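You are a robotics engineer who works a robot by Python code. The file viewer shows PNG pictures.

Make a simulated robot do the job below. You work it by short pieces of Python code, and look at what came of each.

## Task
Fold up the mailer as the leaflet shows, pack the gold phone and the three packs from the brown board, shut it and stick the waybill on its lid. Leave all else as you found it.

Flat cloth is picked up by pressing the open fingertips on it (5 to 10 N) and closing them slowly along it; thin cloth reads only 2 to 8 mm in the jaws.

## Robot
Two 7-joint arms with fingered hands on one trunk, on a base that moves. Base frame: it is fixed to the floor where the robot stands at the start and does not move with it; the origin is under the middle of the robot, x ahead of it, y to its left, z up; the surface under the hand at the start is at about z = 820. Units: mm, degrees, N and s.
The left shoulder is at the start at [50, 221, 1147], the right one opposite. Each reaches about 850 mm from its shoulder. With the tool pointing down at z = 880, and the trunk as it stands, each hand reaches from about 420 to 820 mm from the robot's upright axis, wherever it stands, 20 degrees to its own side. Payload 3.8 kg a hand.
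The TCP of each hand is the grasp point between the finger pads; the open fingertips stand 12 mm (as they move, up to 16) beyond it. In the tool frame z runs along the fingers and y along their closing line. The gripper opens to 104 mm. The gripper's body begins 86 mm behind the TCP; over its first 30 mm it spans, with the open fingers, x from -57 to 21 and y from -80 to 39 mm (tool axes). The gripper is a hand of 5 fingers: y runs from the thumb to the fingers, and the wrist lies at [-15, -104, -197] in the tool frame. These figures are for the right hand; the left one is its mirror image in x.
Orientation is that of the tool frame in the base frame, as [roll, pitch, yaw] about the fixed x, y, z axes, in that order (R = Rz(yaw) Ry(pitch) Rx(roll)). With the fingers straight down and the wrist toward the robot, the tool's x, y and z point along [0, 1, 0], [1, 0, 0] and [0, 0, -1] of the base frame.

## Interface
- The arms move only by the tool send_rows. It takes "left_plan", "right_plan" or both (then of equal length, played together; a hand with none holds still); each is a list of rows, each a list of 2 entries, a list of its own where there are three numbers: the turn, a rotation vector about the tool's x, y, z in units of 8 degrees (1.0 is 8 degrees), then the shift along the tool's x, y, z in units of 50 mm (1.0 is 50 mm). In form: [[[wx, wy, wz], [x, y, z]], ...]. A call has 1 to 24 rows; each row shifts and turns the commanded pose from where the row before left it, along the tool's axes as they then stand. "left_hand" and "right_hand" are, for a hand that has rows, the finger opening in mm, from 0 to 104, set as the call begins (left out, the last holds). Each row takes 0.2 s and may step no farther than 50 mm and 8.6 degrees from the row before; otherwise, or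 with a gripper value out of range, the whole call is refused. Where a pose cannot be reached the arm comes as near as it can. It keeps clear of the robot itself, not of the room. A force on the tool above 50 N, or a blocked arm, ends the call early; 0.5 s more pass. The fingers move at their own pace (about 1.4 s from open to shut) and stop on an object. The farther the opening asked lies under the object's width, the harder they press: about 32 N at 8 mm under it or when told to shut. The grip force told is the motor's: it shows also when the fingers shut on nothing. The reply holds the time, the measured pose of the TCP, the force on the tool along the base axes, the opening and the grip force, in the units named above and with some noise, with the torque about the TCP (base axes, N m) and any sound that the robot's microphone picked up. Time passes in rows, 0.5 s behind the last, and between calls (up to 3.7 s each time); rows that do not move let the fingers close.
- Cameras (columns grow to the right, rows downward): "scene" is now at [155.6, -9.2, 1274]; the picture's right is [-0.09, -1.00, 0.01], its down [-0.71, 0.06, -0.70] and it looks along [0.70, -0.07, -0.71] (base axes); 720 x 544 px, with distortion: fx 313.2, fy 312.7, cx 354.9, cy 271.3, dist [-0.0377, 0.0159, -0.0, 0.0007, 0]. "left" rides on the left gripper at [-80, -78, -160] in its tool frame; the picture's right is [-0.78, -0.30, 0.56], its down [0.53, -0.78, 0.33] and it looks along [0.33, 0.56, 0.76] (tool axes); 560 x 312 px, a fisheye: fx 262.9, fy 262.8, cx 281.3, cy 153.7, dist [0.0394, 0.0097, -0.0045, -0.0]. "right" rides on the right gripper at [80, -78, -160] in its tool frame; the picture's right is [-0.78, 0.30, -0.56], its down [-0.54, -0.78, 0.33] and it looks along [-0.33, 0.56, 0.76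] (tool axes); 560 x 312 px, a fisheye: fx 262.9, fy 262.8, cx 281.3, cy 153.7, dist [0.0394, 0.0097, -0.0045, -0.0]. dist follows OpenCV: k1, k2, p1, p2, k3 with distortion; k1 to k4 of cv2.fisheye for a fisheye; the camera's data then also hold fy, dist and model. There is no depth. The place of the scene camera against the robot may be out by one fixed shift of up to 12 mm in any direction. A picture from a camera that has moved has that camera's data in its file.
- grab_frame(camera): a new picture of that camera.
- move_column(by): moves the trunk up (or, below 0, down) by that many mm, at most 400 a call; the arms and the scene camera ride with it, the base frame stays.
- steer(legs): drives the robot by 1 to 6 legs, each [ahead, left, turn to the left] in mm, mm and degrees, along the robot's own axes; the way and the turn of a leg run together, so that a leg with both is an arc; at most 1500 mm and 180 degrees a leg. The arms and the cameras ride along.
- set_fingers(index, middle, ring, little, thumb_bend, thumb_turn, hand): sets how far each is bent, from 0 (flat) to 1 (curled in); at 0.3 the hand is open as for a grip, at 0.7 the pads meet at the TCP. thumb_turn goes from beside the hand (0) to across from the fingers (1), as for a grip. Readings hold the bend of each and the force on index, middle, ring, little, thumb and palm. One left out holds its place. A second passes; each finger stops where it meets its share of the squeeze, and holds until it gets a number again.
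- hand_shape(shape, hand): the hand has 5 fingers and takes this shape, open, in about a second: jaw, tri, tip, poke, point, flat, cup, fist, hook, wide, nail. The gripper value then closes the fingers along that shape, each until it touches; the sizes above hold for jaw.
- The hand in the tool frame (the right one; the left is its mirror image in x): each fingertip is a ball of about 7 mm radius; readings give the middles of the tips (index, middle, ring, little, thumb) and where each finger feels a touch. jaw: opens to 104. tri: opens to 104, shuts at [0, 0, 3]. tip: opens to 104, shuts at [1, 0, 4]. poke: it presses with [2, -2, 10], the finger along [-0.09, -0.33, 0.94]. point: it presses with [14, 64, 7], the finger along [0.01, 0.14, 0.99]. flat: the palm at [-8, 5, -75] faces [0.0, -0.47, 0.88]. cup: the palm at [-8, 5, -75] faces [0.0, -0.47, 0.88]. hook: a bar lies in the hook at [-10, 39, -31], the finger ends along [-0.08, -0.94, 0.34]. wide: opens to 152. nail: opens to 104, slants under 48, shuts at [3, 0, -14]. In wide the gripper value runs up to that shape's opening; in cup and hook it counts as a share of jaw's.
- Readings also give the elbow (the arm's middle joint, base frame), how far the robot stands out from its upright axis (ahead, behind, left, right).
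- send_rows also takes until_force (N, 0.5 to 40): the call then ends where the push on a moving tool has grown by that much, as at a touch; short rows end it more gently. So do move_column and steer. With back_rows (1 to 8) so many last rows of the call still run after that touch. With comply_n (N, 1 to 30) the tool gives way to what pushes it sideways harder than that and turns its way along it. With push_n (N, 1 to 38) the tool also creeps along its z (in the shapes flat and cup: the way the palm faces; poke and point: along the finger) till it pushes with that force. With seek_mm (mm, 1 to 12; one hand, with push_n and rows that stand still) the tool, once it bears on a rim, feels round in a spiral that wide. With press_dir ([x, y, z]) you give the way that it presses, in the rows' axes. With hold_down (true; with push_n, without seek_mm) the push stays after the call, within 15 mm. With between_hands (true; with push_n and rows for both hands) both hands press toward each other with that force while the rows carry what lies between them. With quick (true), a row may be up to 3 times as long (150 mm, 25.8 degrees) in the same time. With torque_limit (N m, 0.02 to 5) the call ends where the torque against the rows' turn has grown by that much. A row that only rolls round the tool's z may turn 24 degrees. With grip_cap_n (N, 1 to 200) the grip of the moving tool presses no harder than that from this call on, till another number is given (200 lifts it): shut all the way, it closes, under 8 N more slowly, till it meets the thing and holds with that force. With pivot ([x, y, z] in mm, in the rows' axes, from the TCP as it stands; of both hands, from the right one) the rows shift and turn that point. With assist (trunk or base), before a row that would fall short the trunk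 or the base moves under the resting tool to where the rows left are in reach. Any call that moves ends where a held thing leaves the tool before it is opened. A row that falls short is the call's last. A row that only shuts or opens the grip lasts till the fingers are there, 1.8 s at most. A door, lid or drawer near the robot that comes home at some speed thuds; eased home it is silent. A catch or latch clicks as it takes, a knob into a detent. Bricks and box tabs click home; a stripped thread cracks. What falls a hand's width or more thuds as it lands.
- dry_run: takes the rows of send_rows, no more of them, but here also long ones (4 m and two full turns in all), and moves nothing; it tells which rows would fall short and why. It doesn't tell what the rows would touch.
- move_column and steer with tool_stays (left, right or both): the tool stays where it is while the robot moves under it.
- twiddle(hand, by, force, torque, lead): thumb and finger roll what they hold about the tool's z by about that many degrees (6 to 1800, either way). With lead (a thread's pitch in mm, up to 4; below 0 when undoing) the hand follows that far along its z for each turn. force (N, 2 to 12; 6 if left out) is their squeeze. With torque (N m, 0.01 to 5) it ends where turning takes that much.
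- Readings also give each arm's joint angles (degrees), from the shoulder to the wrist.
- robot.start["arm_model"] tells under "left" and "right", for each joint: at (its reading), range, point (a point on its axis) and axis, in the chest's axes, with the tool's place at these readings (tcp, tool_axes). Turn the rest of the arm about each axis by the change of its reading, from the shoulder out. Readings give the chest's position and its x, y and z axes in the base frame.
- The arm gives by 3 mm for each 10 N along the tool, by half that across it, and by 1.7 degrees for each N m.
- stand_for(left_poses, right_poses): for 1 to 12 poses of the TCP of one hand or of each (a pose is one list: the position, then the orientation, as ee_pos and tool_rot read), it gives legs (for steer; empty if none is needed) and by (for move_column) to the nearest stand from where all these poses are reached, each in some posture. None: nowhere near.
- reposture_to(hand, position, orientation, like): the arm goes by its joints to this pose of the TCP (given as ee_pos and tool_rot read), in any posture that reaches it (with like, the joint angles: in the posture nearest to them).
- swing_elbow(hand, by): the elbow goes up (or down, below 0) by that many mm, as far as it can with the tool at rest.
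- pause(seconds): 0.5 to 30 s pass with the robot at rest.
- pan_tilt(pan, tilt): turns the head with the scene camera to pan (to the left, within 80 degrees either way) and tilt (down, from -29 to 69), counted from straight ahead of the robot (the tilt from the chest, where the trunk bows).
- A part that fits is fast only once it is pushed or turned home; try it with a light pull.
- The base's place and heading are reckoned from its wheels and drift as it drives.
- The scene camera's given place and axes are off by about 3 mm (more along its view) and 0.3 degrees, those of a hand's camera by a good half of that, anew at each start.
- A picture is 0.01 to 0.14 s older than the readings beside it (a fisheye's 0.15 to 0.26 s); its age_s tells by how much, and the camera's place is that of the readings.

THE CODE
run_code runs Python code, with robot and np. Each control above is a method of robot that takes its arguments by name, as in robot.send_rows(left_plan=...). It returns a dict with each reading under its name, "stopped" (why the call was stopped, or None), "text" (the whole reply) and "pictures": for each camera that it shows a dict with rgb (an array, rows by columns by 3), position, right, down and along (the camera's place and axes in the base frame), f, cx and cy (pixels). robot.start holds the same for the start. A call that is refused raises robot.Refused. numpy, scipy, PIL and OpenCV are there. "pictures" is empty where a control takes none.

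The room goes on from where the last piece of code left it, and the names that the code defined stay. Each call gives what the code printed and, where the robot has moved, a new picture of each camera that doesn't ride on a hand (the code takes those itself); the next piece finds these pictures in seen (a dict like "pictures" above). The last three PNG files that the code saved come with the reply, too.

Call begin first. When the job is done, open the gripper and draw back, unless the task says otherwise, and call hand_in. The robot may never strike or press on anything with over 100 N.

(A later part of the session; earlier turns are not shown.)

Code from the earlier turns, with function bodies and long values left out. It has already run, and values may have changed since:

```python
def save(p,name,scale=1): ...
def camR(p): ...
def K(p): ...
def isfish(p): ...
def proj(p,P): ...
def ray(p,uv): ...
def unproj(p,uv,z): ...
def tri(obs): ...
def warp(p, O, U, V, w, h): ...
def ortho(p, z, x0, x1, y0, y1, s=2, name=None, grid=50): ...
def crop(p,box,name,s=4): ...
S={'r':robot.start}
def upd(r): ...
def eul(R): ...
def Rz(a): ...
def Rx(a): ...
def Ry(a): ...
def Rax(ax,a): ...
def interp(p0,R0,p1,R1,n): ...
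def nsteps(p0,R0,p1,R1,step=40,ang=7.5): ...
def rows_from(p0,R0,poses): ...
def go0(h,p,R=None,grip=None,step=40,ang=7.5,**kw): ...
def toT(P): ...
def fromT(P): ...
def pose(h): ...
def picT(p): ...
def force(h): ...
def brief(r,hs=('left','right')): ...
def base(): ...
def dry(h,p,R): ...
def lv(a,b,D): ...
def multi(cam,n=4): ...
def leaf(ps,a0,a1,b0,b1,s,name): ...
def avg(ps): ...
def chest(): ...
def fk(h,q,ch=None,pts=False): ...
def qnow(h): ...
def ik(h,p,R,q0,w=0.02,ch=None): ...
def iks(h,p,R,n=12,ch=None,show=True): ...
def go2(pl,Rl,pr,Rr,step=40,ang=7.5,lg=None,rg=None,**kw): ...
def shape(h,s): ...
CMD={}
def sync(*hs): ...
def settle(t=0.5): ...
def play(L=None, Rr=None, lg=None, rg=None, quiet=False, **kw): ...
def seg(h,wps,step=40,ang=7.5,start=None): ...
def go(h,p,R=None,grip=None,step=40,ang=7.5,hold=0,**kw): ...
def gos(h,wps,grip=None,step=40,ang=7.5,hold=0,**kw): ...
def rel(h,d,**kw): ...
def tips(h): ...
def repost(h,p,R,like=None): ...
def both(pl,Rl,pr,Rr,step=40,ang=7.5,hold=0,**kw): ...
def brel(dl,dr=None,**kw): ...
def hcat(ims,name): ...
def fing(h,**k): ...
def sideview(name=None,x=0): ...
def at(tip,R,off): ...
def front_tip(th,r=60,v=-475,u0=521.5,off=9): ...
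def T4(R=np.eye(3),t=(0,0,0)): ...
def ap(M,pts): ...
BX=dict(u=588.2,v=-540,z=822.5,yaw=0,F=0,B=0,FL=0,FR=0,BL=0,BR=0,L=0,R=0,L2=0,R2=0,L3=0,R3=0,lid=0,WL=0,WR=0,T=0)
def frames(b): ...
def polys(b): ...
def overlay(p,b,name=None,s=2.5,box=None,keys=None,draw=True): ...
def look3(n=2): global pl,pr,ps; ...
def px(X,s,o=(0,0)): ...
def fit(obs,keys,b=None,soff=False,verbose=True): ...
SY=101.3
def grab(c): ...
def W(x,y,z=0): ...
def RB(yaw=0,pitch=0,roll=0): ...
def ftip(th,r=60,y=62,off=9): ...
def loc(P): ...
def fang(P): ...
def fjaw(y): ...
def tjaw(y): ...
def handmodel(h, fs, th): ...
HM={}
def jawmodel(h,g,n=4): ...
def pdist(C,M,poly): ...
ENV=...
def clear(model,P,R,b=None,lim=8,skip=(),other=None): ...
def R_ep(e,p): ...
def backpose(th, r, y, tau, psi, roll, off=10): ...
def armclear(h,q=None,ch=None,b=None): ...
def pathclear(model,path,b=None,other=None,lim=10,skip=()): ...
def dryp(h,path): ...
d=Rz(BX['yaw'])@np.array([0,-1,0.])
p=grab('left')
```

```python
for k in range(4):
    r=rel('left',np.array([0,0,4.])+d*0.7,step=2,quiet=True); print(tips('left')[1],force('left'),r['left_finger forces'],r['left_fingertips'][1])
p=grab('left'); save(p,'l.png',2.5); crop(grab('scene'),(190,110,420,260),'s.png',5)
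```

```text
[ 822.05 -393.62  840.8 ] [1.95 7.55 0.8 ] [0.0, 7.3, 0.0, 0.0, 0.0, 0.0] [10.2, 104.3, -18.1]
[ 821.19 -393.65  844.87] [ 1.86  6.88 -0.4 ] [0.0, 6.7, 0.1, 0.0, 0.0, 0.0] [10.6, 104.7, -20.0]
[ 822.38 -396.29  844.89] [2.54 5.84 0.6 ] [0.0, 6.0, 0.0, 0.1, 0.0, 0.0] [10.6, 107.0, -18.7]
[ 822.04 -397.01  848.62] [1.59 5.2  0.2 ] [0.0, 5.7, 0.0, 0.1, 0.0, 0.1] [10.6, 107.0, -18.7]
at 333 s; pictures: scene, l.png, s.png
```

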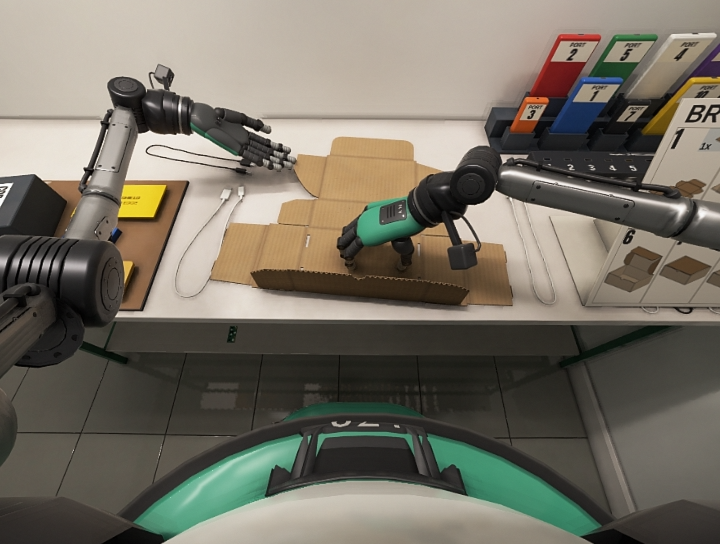

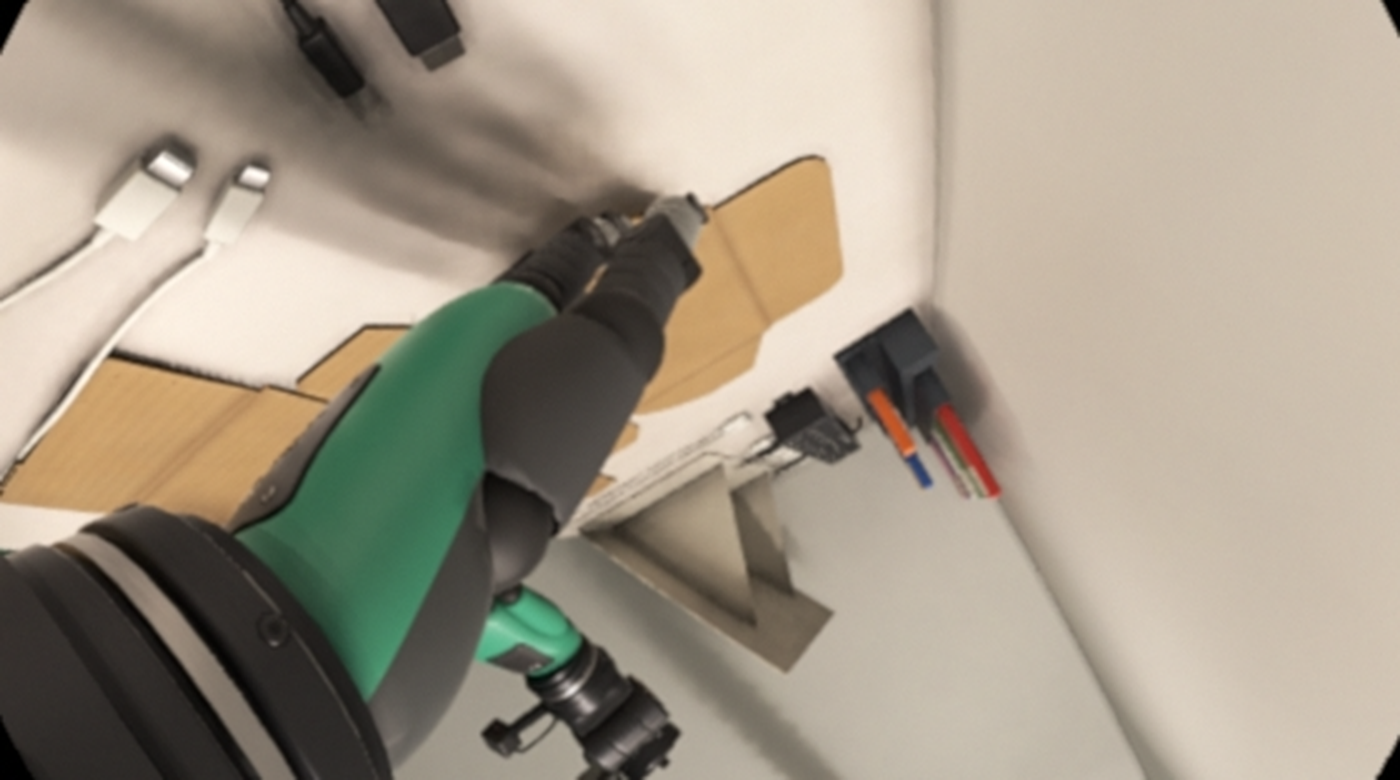

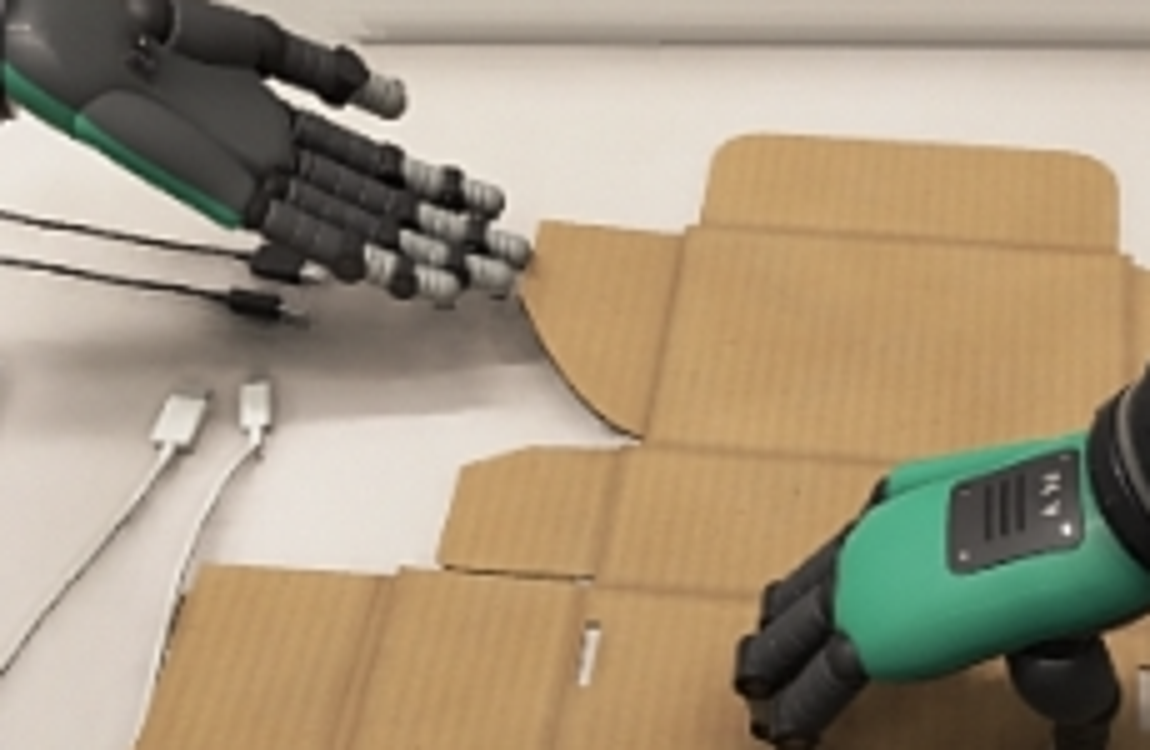

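```python
c0=np.array([-460.5,822.]); t0=tips('left')[1]; P0c=CMD['left'][0].copy()
def wtip(a,r): return np.array([t0[0],c0[0]+r*np.cos(np.radians(a)),c0[1]+r*np.sin(np.radians(a))])
for a,rr in((30,68.5),(37,68),(44,67),(51,66)):
    r=go('left',P0c+wtip(a,rr)-t0,step=3,quiet=True); print(a,tips('left')[1],force('left'),r['left_finger forces'],r['left_fingertips'][1])
p=grab('left'); save(p,'l.png',2.5); crop(grab('scene'),(190,110,420,260),'s.png',5)
```

```text
30 [ 820.86 -400.5   858.62] [1.19 4.85 0.1 ] [0.0, 5.5, 0.0, 0.0, 0.0, 0.0] [11.3, 105.7, -19.3]
37 [ 820.83 -407.03  867.88] [1.08 5.77 2.9 ] [0.0, 5.7, 0.0, 0.0, 0.0, 0.0] [10.8, 104.7, -17.4]
44 [ 821.26 -412.64  873.73] [-0.56  5.31  3.7 ] [0.1, 5.7, 0.1, 0.0, 0.1, 0.0] [11.4, 105.5, -18.8]
51 [ 820.46 -426.8   879.89] [-0.03 -0.22 -0.1 ] [0.1, 0.1, 0.0, 0.0, 0.0, 0.0] [11.2, 103.9, -16.6]
at 338 s; pictures: scene, l.png, s.png
```

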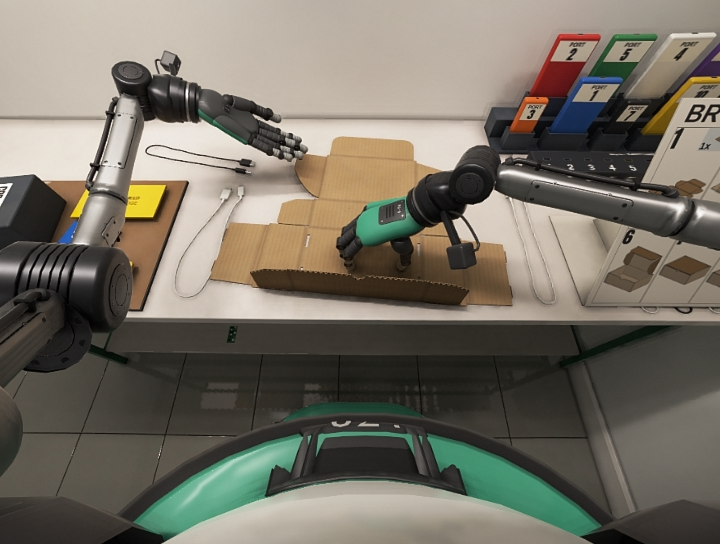

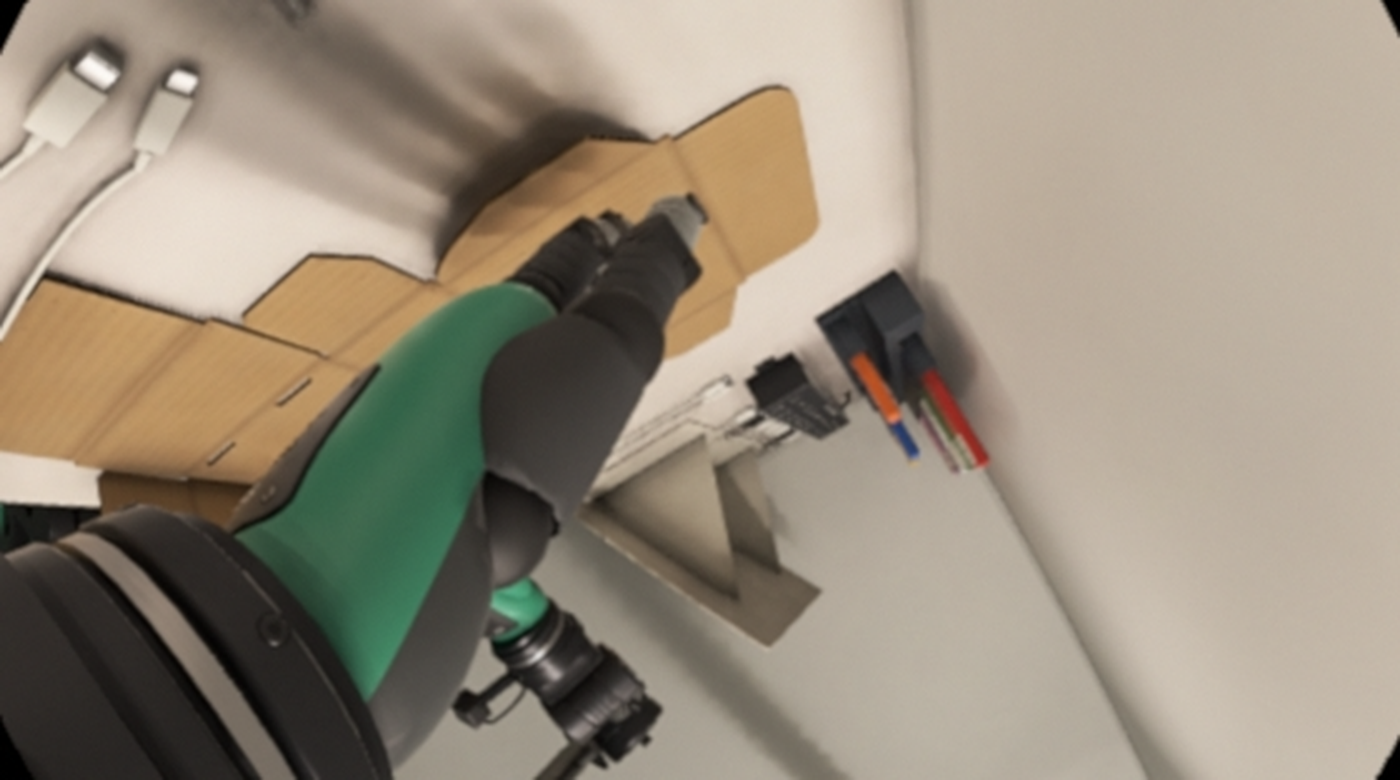

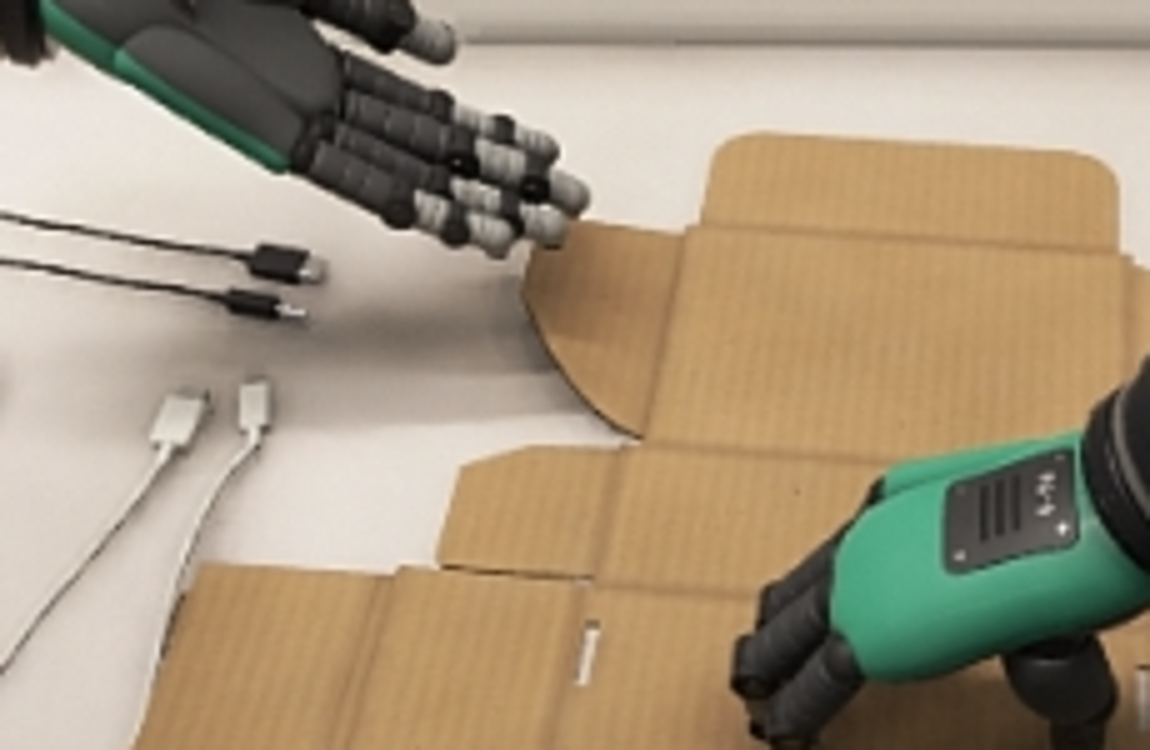

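```python
ps=grab('scene'); pl=grab('left')
o=[(ps,k,l,px(X,5,(190,110))) for k,l,X in [('WL',(56,61),(523,293)),('lid',(129.5,95.3),(688,227)),('lid',(129.5,-95.3),(1122,256)),('BL',(53,62),(461,466)),('base',(49,SY),(593,622)),('base',(21,SY),(585,686))]]
o+=[(pl,k,l,px(X,2.5)) for k,l,X in [('WL',(101,61),(585,140)),('lid',(129.5,95.3),(668,137)),('BL',(53,62),(311,255)),('base',(49,SY),(311,381)),('base',(21,SY),(276,404))]]
BX=fit(o,['u','v','yaw','WL'])
overlay(ps,BX,'s.png',box='auto'); overlay(pl,BX,'l.png'); brief(S['r'])
```

```text
{'u': 597.59, 'v': -538.09, 'yaw': -4.9, 'WL': 22.6} rms 0.61 max 1.5 
s.png box (185, 110, 537, 330) s 3.693
l.png box (0, 0, 560, 312) s 2.5
t 337.6 stopped: None
  left [ 828.4 -407.9  983.7] [ -71.4    0.2 -171. ] F [-0.  -0.2 -0.1] M [-0.03  0.02 -0.01] gap 96.0 gf 0.1 ff [0.1, 0.1, 0.0, 0.0, 0.0, 0.0]
  right [ 587.5 -563.4  834.5] [179.6   0.6 176.9] F [-0.1 -0.3 24.1] M [-0.06 -0.   -0.13] gap 74.0 gf 0.1 ff [0.0, 12.0, 0.1, 0.0, 12.6, 0.0]
at 338 s; pictures: s.png, l.png
```

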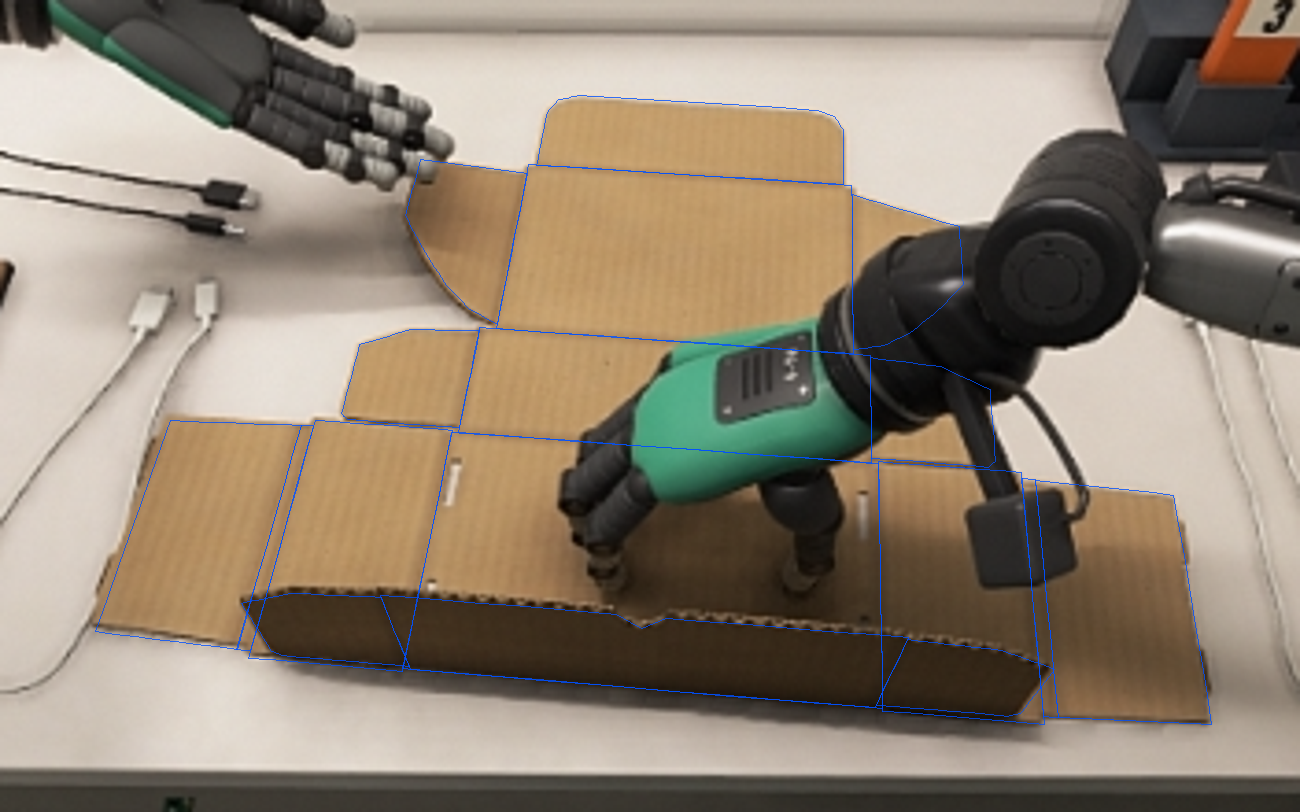

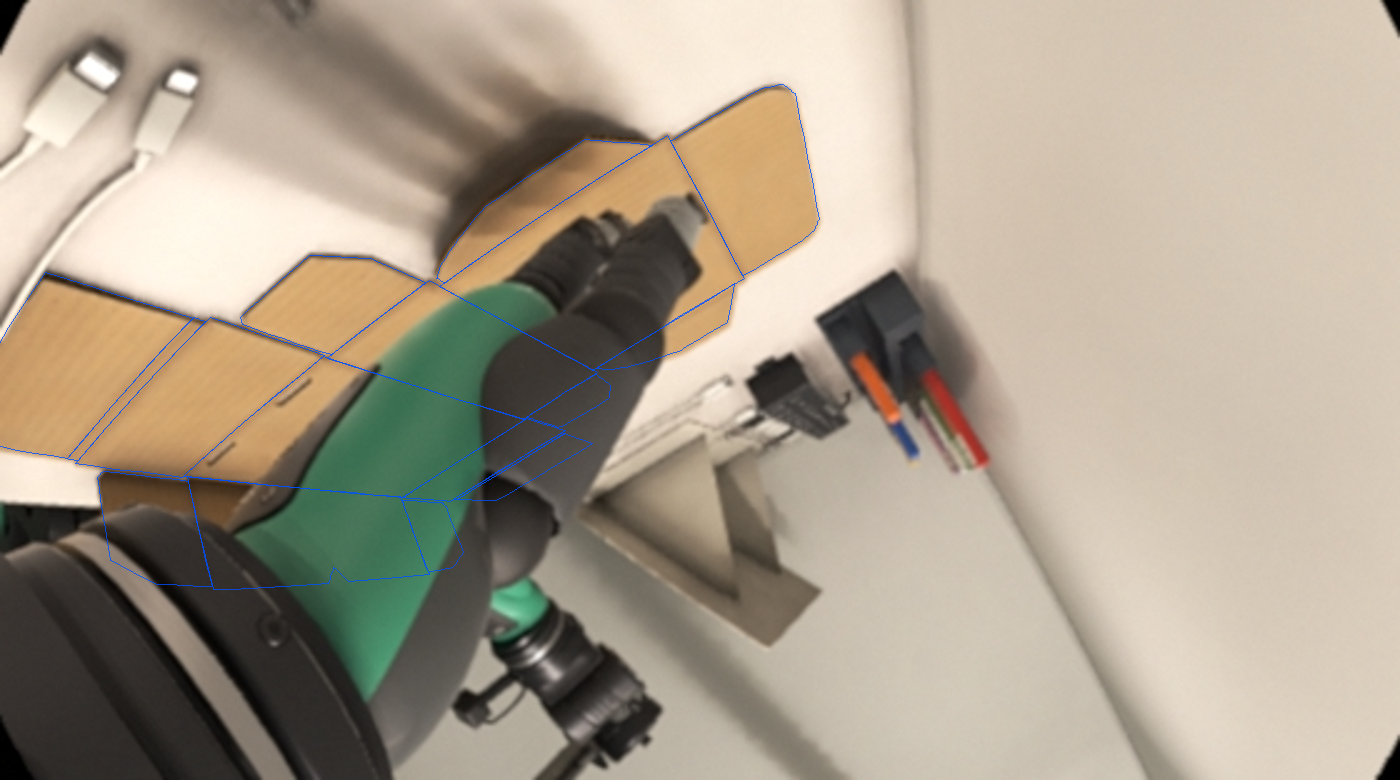

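```python
ENV['packs']=(T4(np.eye(3),(0,0,843)),[(500,-185),(790,-185),(790,200),(500,200)])
KEY=[(0,149,178,26,12,0,-50),(0,149,176,25,12,0,-9),(0,149,122,22,12,0,-9),(7,145,88,18,12,0,7),(15,135,70,14,12,0,10),(25,125,62,9,10,8,10),(45,120,60,0,5,25,10),(65,120,60,-8,0,42,10),(86,120,60,-12,-3,58,10)]
KP=[backpose(*k) for k in KEY]
OR=(jawmodel('right',72),*pose('right'))
q=qnow('left')
for k,(P,R) in zip(KEY,KP):
    q,e,m=ik('left',P,R,q,w=0.002)
    print(k[0],q.round(0),round(e,1),clear(HM['left']['flat'],P,R,dict(BX,B=k[0]),lim=15,other=OR),armclear('left',q))
print(dryp('left',seg('left',KP,step=45,ang=8.4)))
```

```text
0 [ 61.  21. -12.  30.  98. -94.  85.] 0.0 {} {'leaflet': 630, 'table': 127, 'elbow': [477.0, -213.0, 1050.0]}
0 [ 67.  18. -16.  11.  98. -93.  72.] 3.6 {'table': ('mtip', 3)} {'leaflet': 615, 'table': 84, 'elbow': [495.0, -229.0, 1075.0]}
0 [ 58.  16. -17.  26. 104. -88.  78.] 0.0 {'table': ('mtip', 3), 'WL': ('i1', -9)} {'leaflet': 606, 'table': 68, 'elbow': [476.0, -237.0, 1034.0]}
7 [ 53.  15. -16.  32. 107. -86.  79.] 0.0 {'table': ('mtip', 5), 'lid': ('rtip', -6), 'WL': ('r1', -8)} {'leaflet': 598, 'table': 52, 'elbow': [464.0, -244.0, 1013.0]}
15 [ 47.  15. -15.  43. 110. -84.  82.] 0.0 {'lid': ('rtip', -7), 'WL': ('r0', -10)} {'leaflet': 602, 'table': 48, 'elbow': [444.0, -241.0, 990.0]}
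25 [ 43.  16. -14.  46. 115. -87.  74.] 0.0 {'B': ('l1', 10), 'lid': ('rtip', -7), 'BL': ('l0', 11), 'WL': ('r0', -10)} {'leaflet': 605, 'table': 35, 'elbow': [430.0, -239.0, 977.0]}
45 [  47.   16.  -18.   38.  125. -100.   54.] 0.0 {'packs': ('wristtip', 11), 'B': ('l1', 4), 'lid': ('rtip', -8), 'BL': ('l0', 2), 'WL': ('r1', -7)} {'leaflet': 604, 'table': 21, 'elbow': [443.0, -239.0, 990.0]}
65 [  55.   17.  -34.   29.  137. -112.   33.] 0.0 {'B': ('l1', 3), 'lid': ('rtip', -7), 'BL': ('l1', 3), 'WL': ('l1', -8)} {'leaflet': 603, 'table': 27, 'elbow': [466.0, -239.0, 1017.0]}
86 [  50.   24.  -36.   45.  138. -113.   23.] 0.0 {'B': ('l1', 5), 'lid': ('rtip', -7), 'BL': ('l1', 5), 'WL': ('l1', -6)} {'leaflet': 636, 'table': 50, 'elbow': [442.0, -208.0, 1004.0]}
left hand would fall short: row 3 (row 3: the arm is stretched; short by 21.0 mm and 1.0 degrees; another posture of the arm reaches the last pose; with assist the robot looks for a place from which the rows are in reach)
at 338 s; pictures: scene
```

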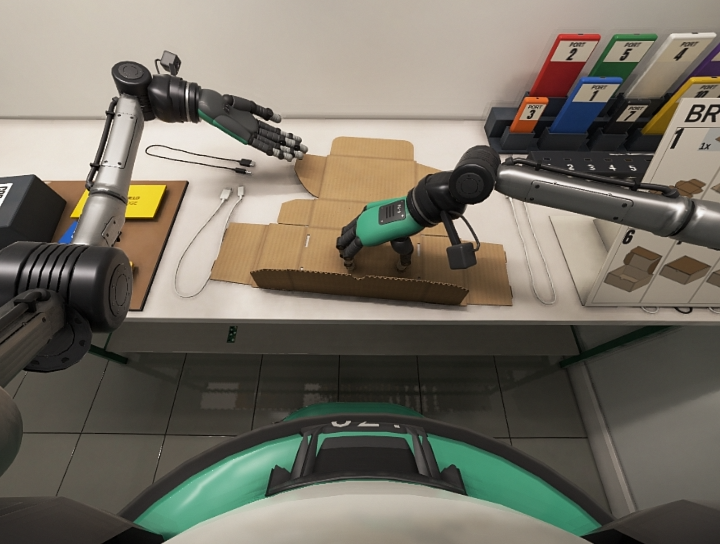

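```python
KEY=[(0,149,178,29,20,0,-50),(0,149,174,28,20,0,-9),(0,149,122,24,19,0,-9),(7,145,88,20,17,0,7),(15,135,70,17,15,0,10),(25,125,62,13,12,8,10),(45,120,60,6,5,25,10),(65,120,60,-2,-2,42,10),(86,120,60,-8,-6,58,10)]
KP=[backpose(*k) for k in KEY]
q=qnow('left')
for k,(P,R) in zip(KEY,KP):
    q,e,m=ik('left',P,R,q,w=0.002)
    print(k[0],q.round(0),round(e,1),clear(HM['left']['flat'],P,R,dict(BX,B=k[0]),lim=15,other=OR),armclear('left',q))
pth=seg('left',KP,step=45,ang=8.4); print(len(pth),dryp('left',pth))
```

```text
0 [ 47.  22.  -6.  55.  93. -85.  99.] 0.0 {} {'leaflet': 641, 'table': 106, 'elbow': [436.0, -203.0, 999.0]}
0 [ 47.  23. -11.  48.  98. -82.  91.] 0.0 {'table': ('mtip', 3)} {'leaflet': 640, 'table': 94, 'elbow': [436.0, -204.0, 999.0]}
0 [ 45.  21. -16.  51. 105. -77.  90.] 0.0 {'table': ('mtip', 3), 'WL': ('i1', -8)} {'leaflet': 631, 'table': 77, 'elbow': [431.0, -214.0, 988.0]}
7 [ 45.  18. -17.  50. 107. -77.  87.] 0.0 {'table': ('mtip', 5), 'lid': ('rtip', -6), 'WL': ('r0', -10)} {'leaflet': 616, 'table': 61, 'elbow': [432.0, -228.0, 983.0]}
15 [ 43.  18. -16.  53. 109. -78.  88.] 0.0 {'lid': ('rtip', -7), 'WL': ('i0', -11)} {'leaflet': 615, 'table': 62, 'elbow': [425.0, -230.0, 975.0]}
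25 [ 39.  18. -14.  56. 113. -82.  79.] 0.0 {'B': ('l1', 13), 'lid': ('rtip', -7), 'BL': ('l1', 14), 'WL': ('m0', -10)} {'leaflet': 616, 'table': 53, 'elbow': [413.0, -229.0, 965.0]}
45 [ 41.  19. -17.  52. 123. -93.  60.] 0.0 {'B': ('l1', 9), 'lid': ('r1', -8), 'BL': ('l0', 9), 'WL': ('r1', -8)} {'leaflet': 622, 'table': 47, 'elbow': [420.0, -224.0, 973.0]}
65 [  48.   23.  -31.   47.  134. -103.   41.] 0.0 {'B': ('l1', 8), 'lid': ('rtip', -8), 'BL': ('l1', 9), 'WL': ('l1', -7)} {'leaflet': 634, 'table': 55, 'elbow': [439.0, -210.0, 998.0]}
86 [  48.   29.  -38.   54.  138. -106.   26.] 0.0 {'B': ('l2', 9), 'lid': ('rtip', -8), 'BL': ('l1', 10), 'WL': ('l1', -7)} {'leaflet': 657, 'table': 73, 'elbow': [430.0, -187.0, 1004.0]}
18 every row is in reach
at 338 s; pictures: scene
```

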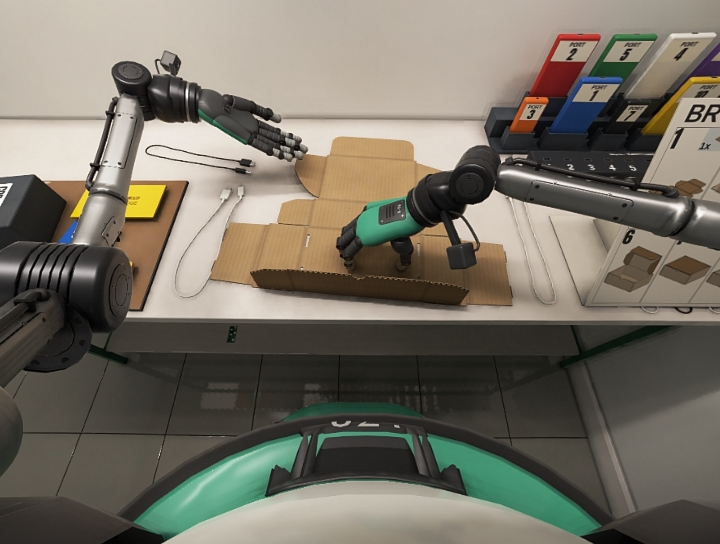

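```python
gos('left',[KP[0]],step=20,hold=1,quiet=True); settle(); sync('left')
gos('left',[KP[0],KP[1]],step=8,hold=2); print(tips('left')[:4])
dz=830-tips('left')[1][2]; print(dz)
off=np.array([0,0,dz])
r=gos('left',[(KP[2][0]+off,KP[2][1])],step=4,hold=1); print(tips('left')[:4])
p=grab('left'); save(p,'l.png',2.5); crop(grab('scene'),(190,110,420,260),'s.png',5)
```

```text
t 341.7 stopped: None
  left [ 830.5 -361.   938.7] [ -68.9   -0.2 -165.1] F [-0.2 -0.2  0.1] M [ 0.01 -0.03 -0.04] gap 96.0 gf 0.1 ff [0.0, 0.0, 0.0, 0.0, 0.0, 0.0]
[[ 845.03 -369.58  840.51]
 [ 824.5  -383.94  831.91]
 [ 802.5  -381.28  838.02]
 [ 774.5  -368.76  856.17]]
-1.9088329178857748
t 344.8 stopped: None
  left [ 825.6 -403.9  934.7] [ -65.3    0.3 -165.8] F [ 0.3  1.7 -0.9] M [ 0.19 -0.01 -0.04] gap 96.0 gf 0.1 ff [0.0, 0.0, 1.5, 0.4, 0.0, 0.0]
[[ 842.36 -418.43  837.57]
 [ 822.12 -432.01  829.66]
 [ 799.76 -429.77  834.72]
 [ 771.5  -415.88  851.42]]
at 345 s; pictures: scene, l.png, s.png
```

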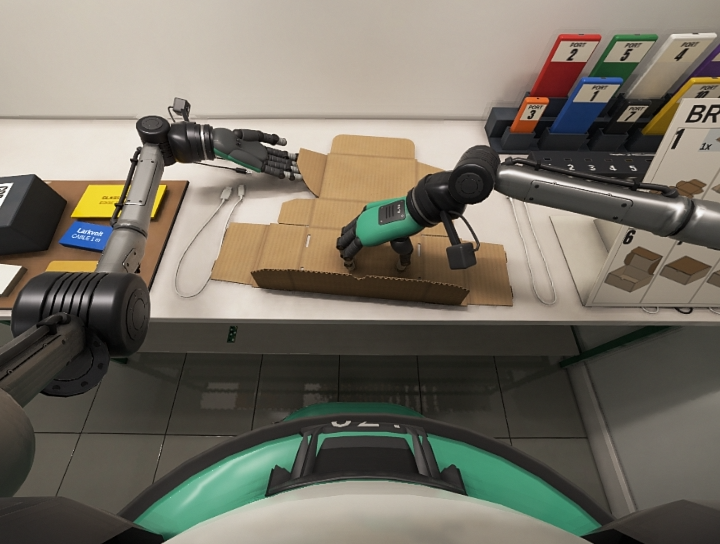

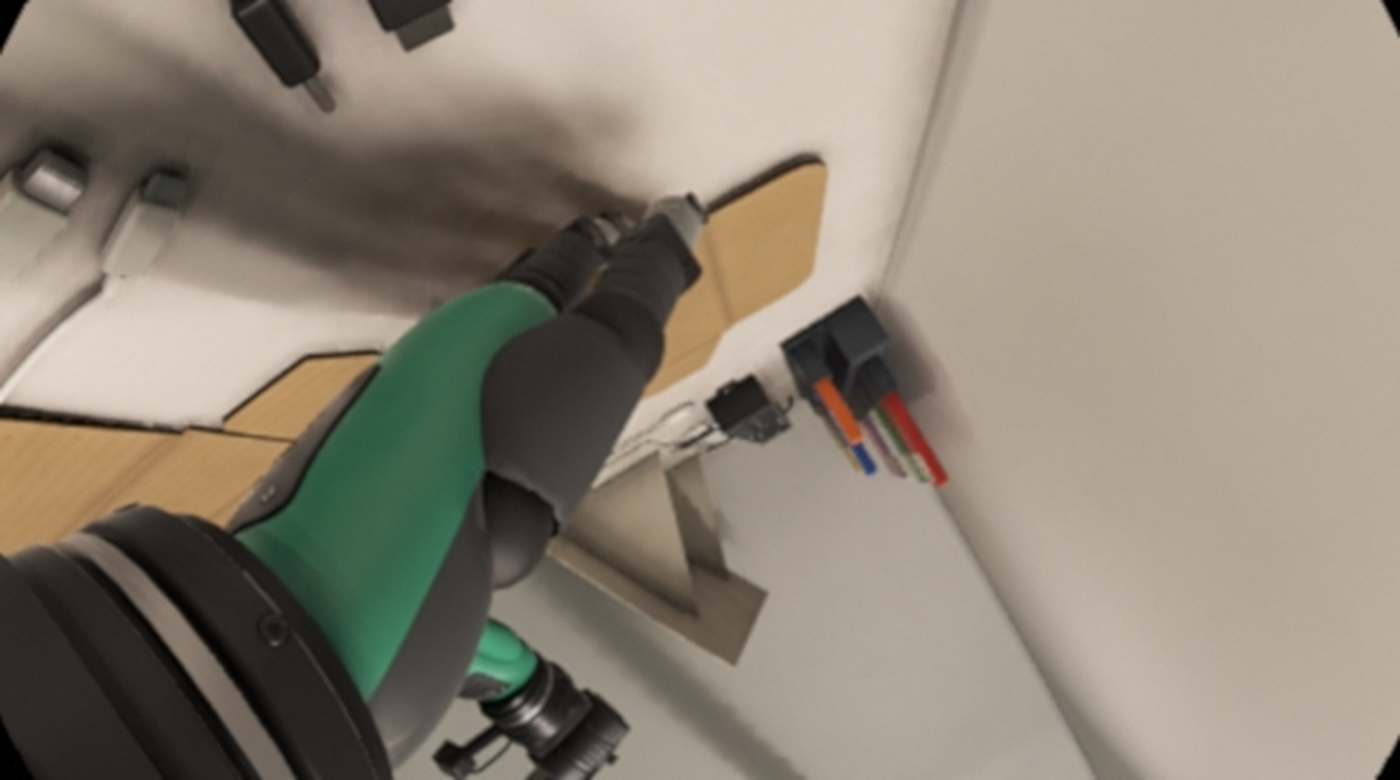

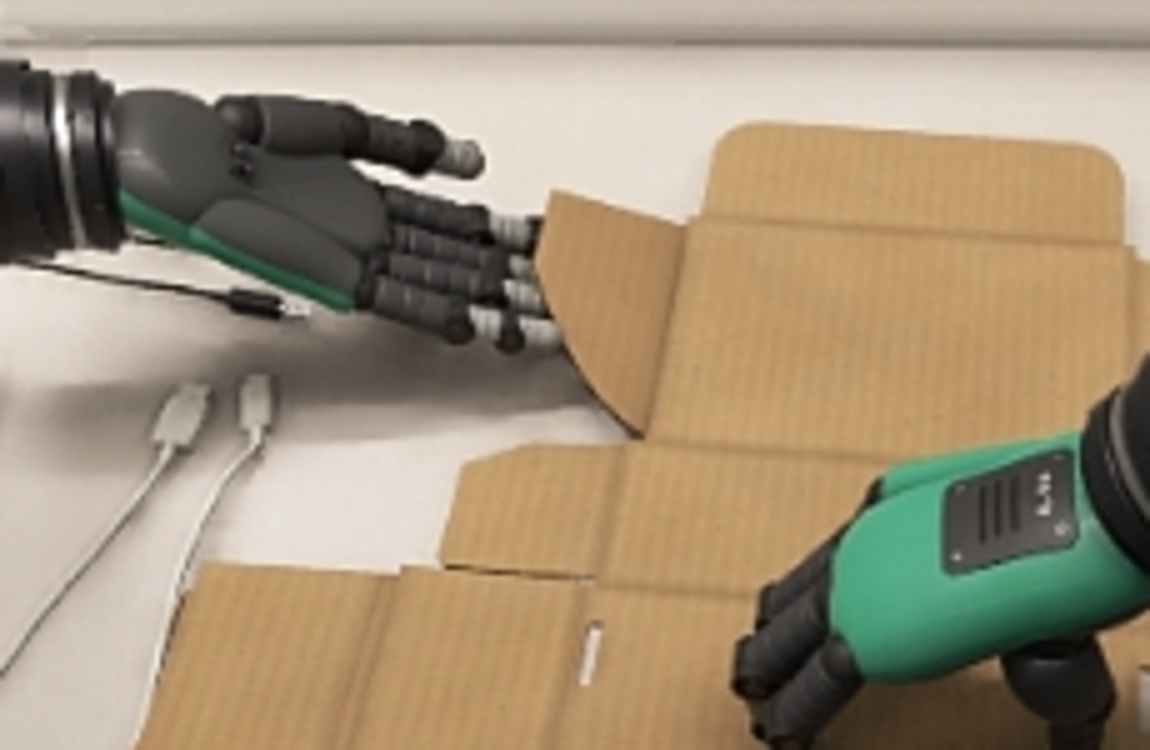

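```python
for i in(3,4,5):
    r=gos('left',[KP[i]],step=4); print(tips('left')[1])
p=grab('left'); save(p,'l.png',2.5); overlay(grab('scene'),dict(BX,B=25),'s.png',box='auto')
```

```text
t 346.7 stopped: None
  left [ 820.6 -428.3  936.2] [ -62.     0.9 -167.9] F [ 2.3  6.2 -1. ] M [ 0.66 -0.28 -0.08] gap 96.0 gf 0.1 ff [0.1, 0.0, 6.0, 0.2, 0.0, 0.0]
[ 819.44 -461.22  832.9 ]
t 348.4 stopped: None
  left [ 808.6 -438.   948.8] [ -59.7    1.6 -169.3] F [ 6.3  8.8 -0.5] M [ 0.88 -0.71  0.06] gap 96.0 gf 0.1 ff [0.0, 1.0, 8.7, 0.0, 0.1, 0.0]
[ 808.3  -475.78  847.09]
t 350.8 stopped: None
  left [ 779.8 -439.9  963.4] [ -54.1    8.9 -172.4] F [ 5.4  6.4 -1.4] M [ 0.78 -0.42  0.21] gap 96.0 gf 0.0 ff [0.0, 8.3, 2.4, 0.0, 0.0, 0.0]
[ 793.56 -481.45  857.74]
s.png box (185, 69, 538, 330) s 3.683
at 352 s; pictures: scene, l.png, s.png
```

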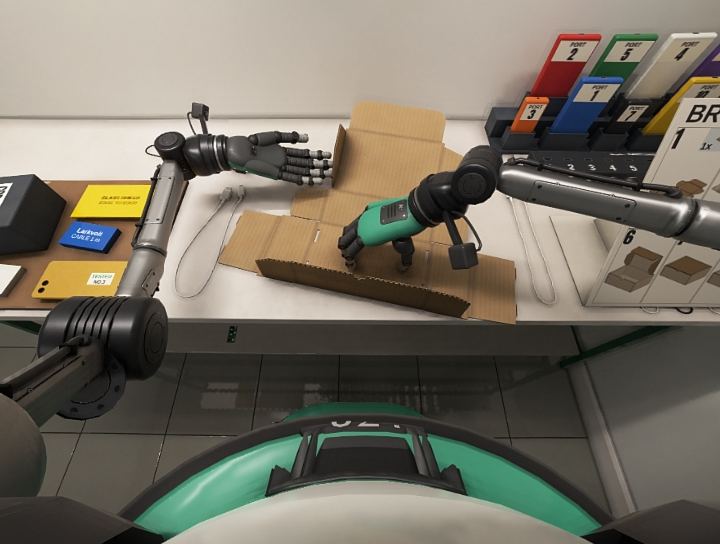

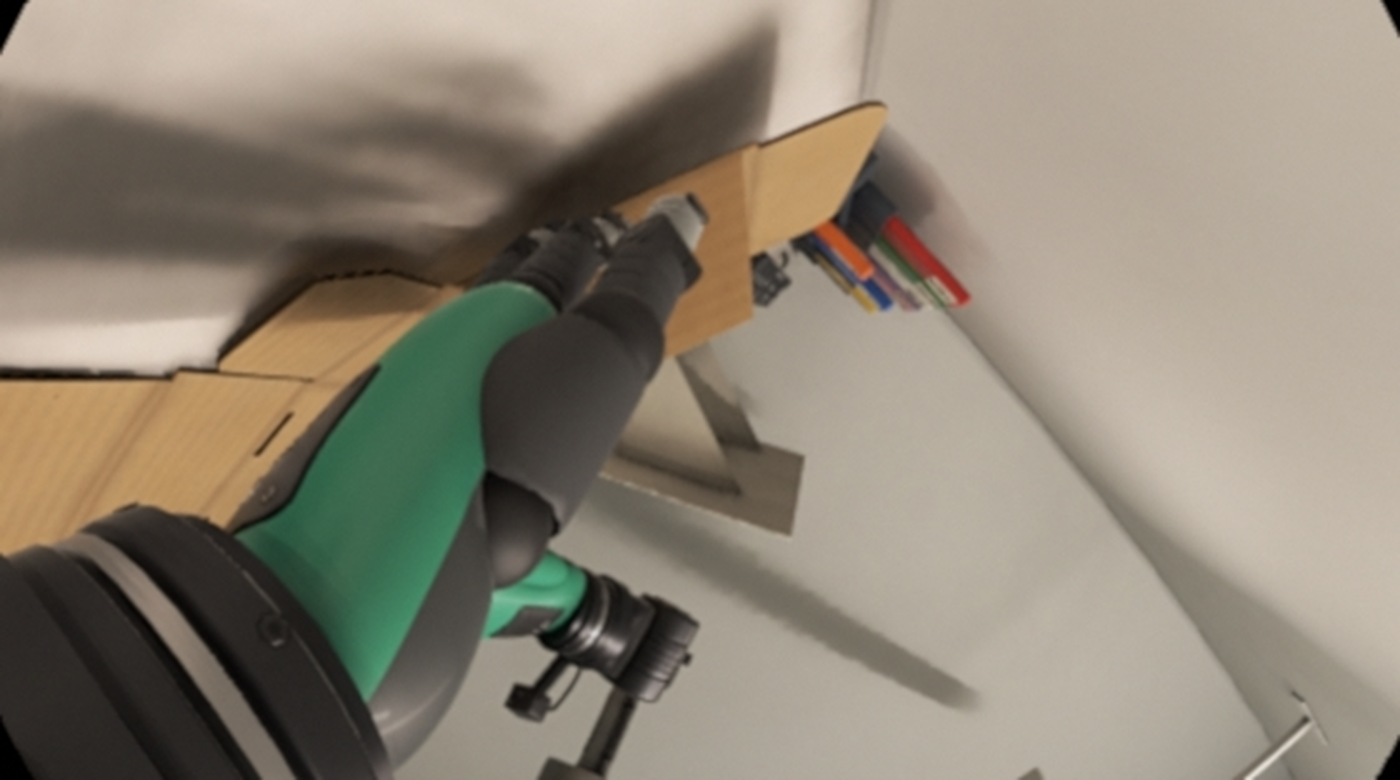

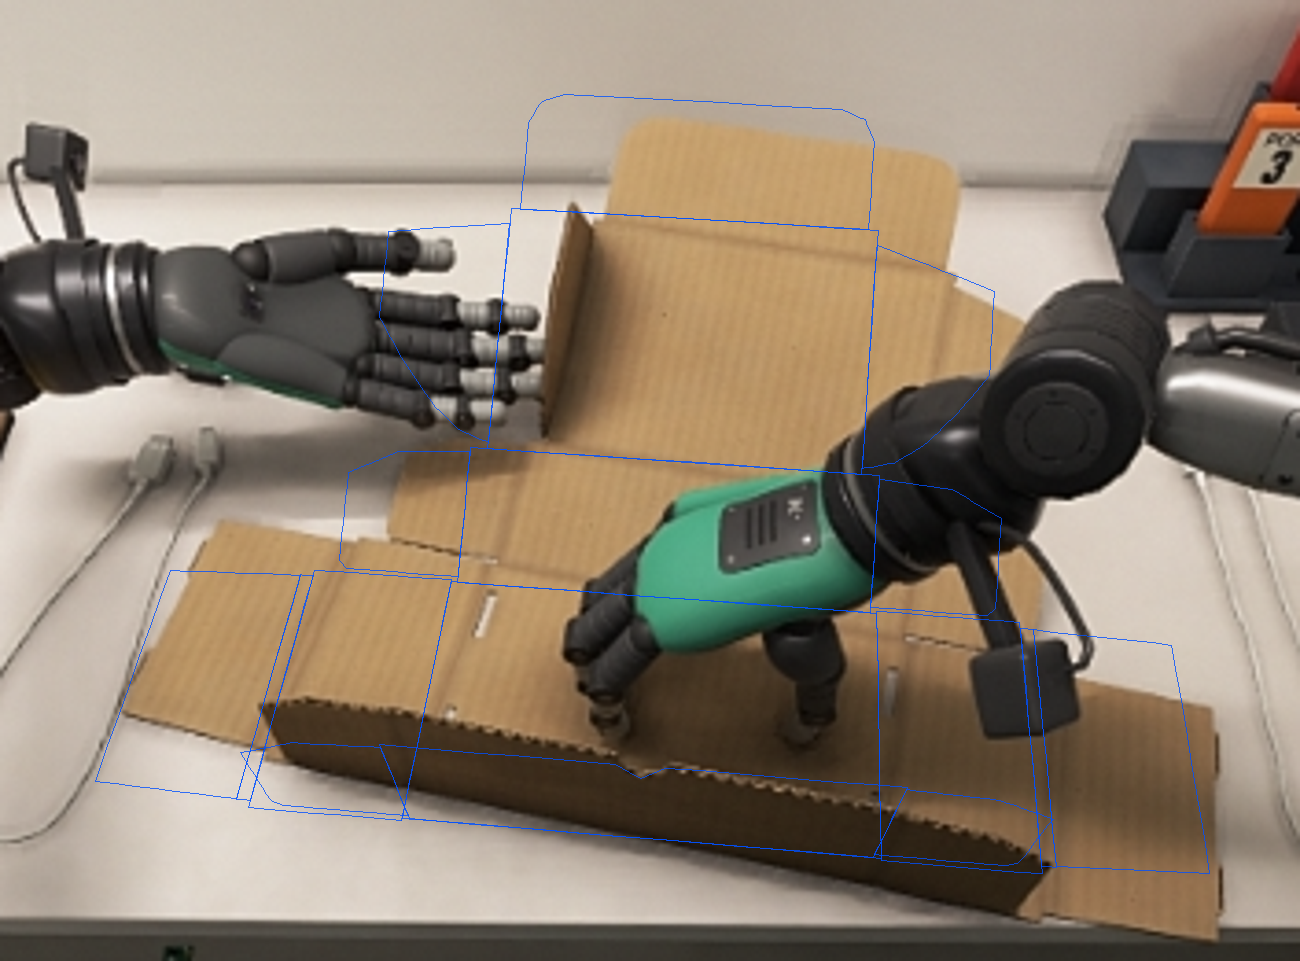

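```python
ps=grab('scene'); pl=grab('left')
o=[(ps,k,l,px(X,3.683,(185,69))) for k,l,X in [('base',(49,SY),(492,595)),('base',(21,SY),(481,636)),('base',(49,-SY),(892,668)),('base',(21,-SY),(889,714)),('R3',(61.3,-68),(1214,707)),('R3',(-61.3,-68),(1218,941)),('WL',(101,61),(571,204)),('lid',(0,95.3),(548,440)),('lid',(129.5,-95.3),(955,276))]]
o+=[(pl,k,l,px(X,2.5)) for k,l,X in [('WL',(101,61),(752,316)),('lid',(129.5,95.3),(757,146)),('BL',(53,62),(321,281)),('base',(49,SY),(292,413)),('base',(21,SY),(257,455))]]
BX=fit(o,['u','v','yaw','WL','B','lid'],dict(BX,yaw=-12,WL=80,B=15))
overlay(ps,BX,'s.png',box='auto'); overlay(pl,BX,'l.png'); brief(S['r'])
F=frames(BX); print([((t-F['lid'][:3,3])@F['lid'][:3,:3]).round(1) for t in tips('left')[:4]])
```

```text
{'u': 595.24, 'v': -546.65, 'yaw': -11.81, 'WL': 89.92, 'B': 10.97, 'lid': 6.72} rms 1.69 max 4.1 
s.png box (192, 83, 540, 349) s 3.736
l.png box (0, 0, 560, 312) s 2.5
t 350.8 stopped: None
  left [ 779.8 -439.9  963.4] [ -54.1    8.9 -172.4] F [ 5.4  6.4 -1.4] M [ 0.78 -0.42  0.21] gap 96.0 gf 0.0 ff [0.0, 8.3, 2.4, 0.0, 0.0, 0.0]
  right [ 586.2 -563.6  833.3] [179.5   0.5 176.7] F [-4.1 -4.7 25.7] M [ 0.04 -0.06 -0.16] gap 73.0 gf 0.1 ff [0.0, 14.1, 0.1, 0.1, 10.9, 0.1]
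[array([ 68.7, 116.4,  18.7]), array([ 49.3, 104.4,   7.2]), array([23.5, 98.5, 28.4]), array([  0.5, 116. ,  39. ])]
at 352 s; pictures: s.png, l.png
```

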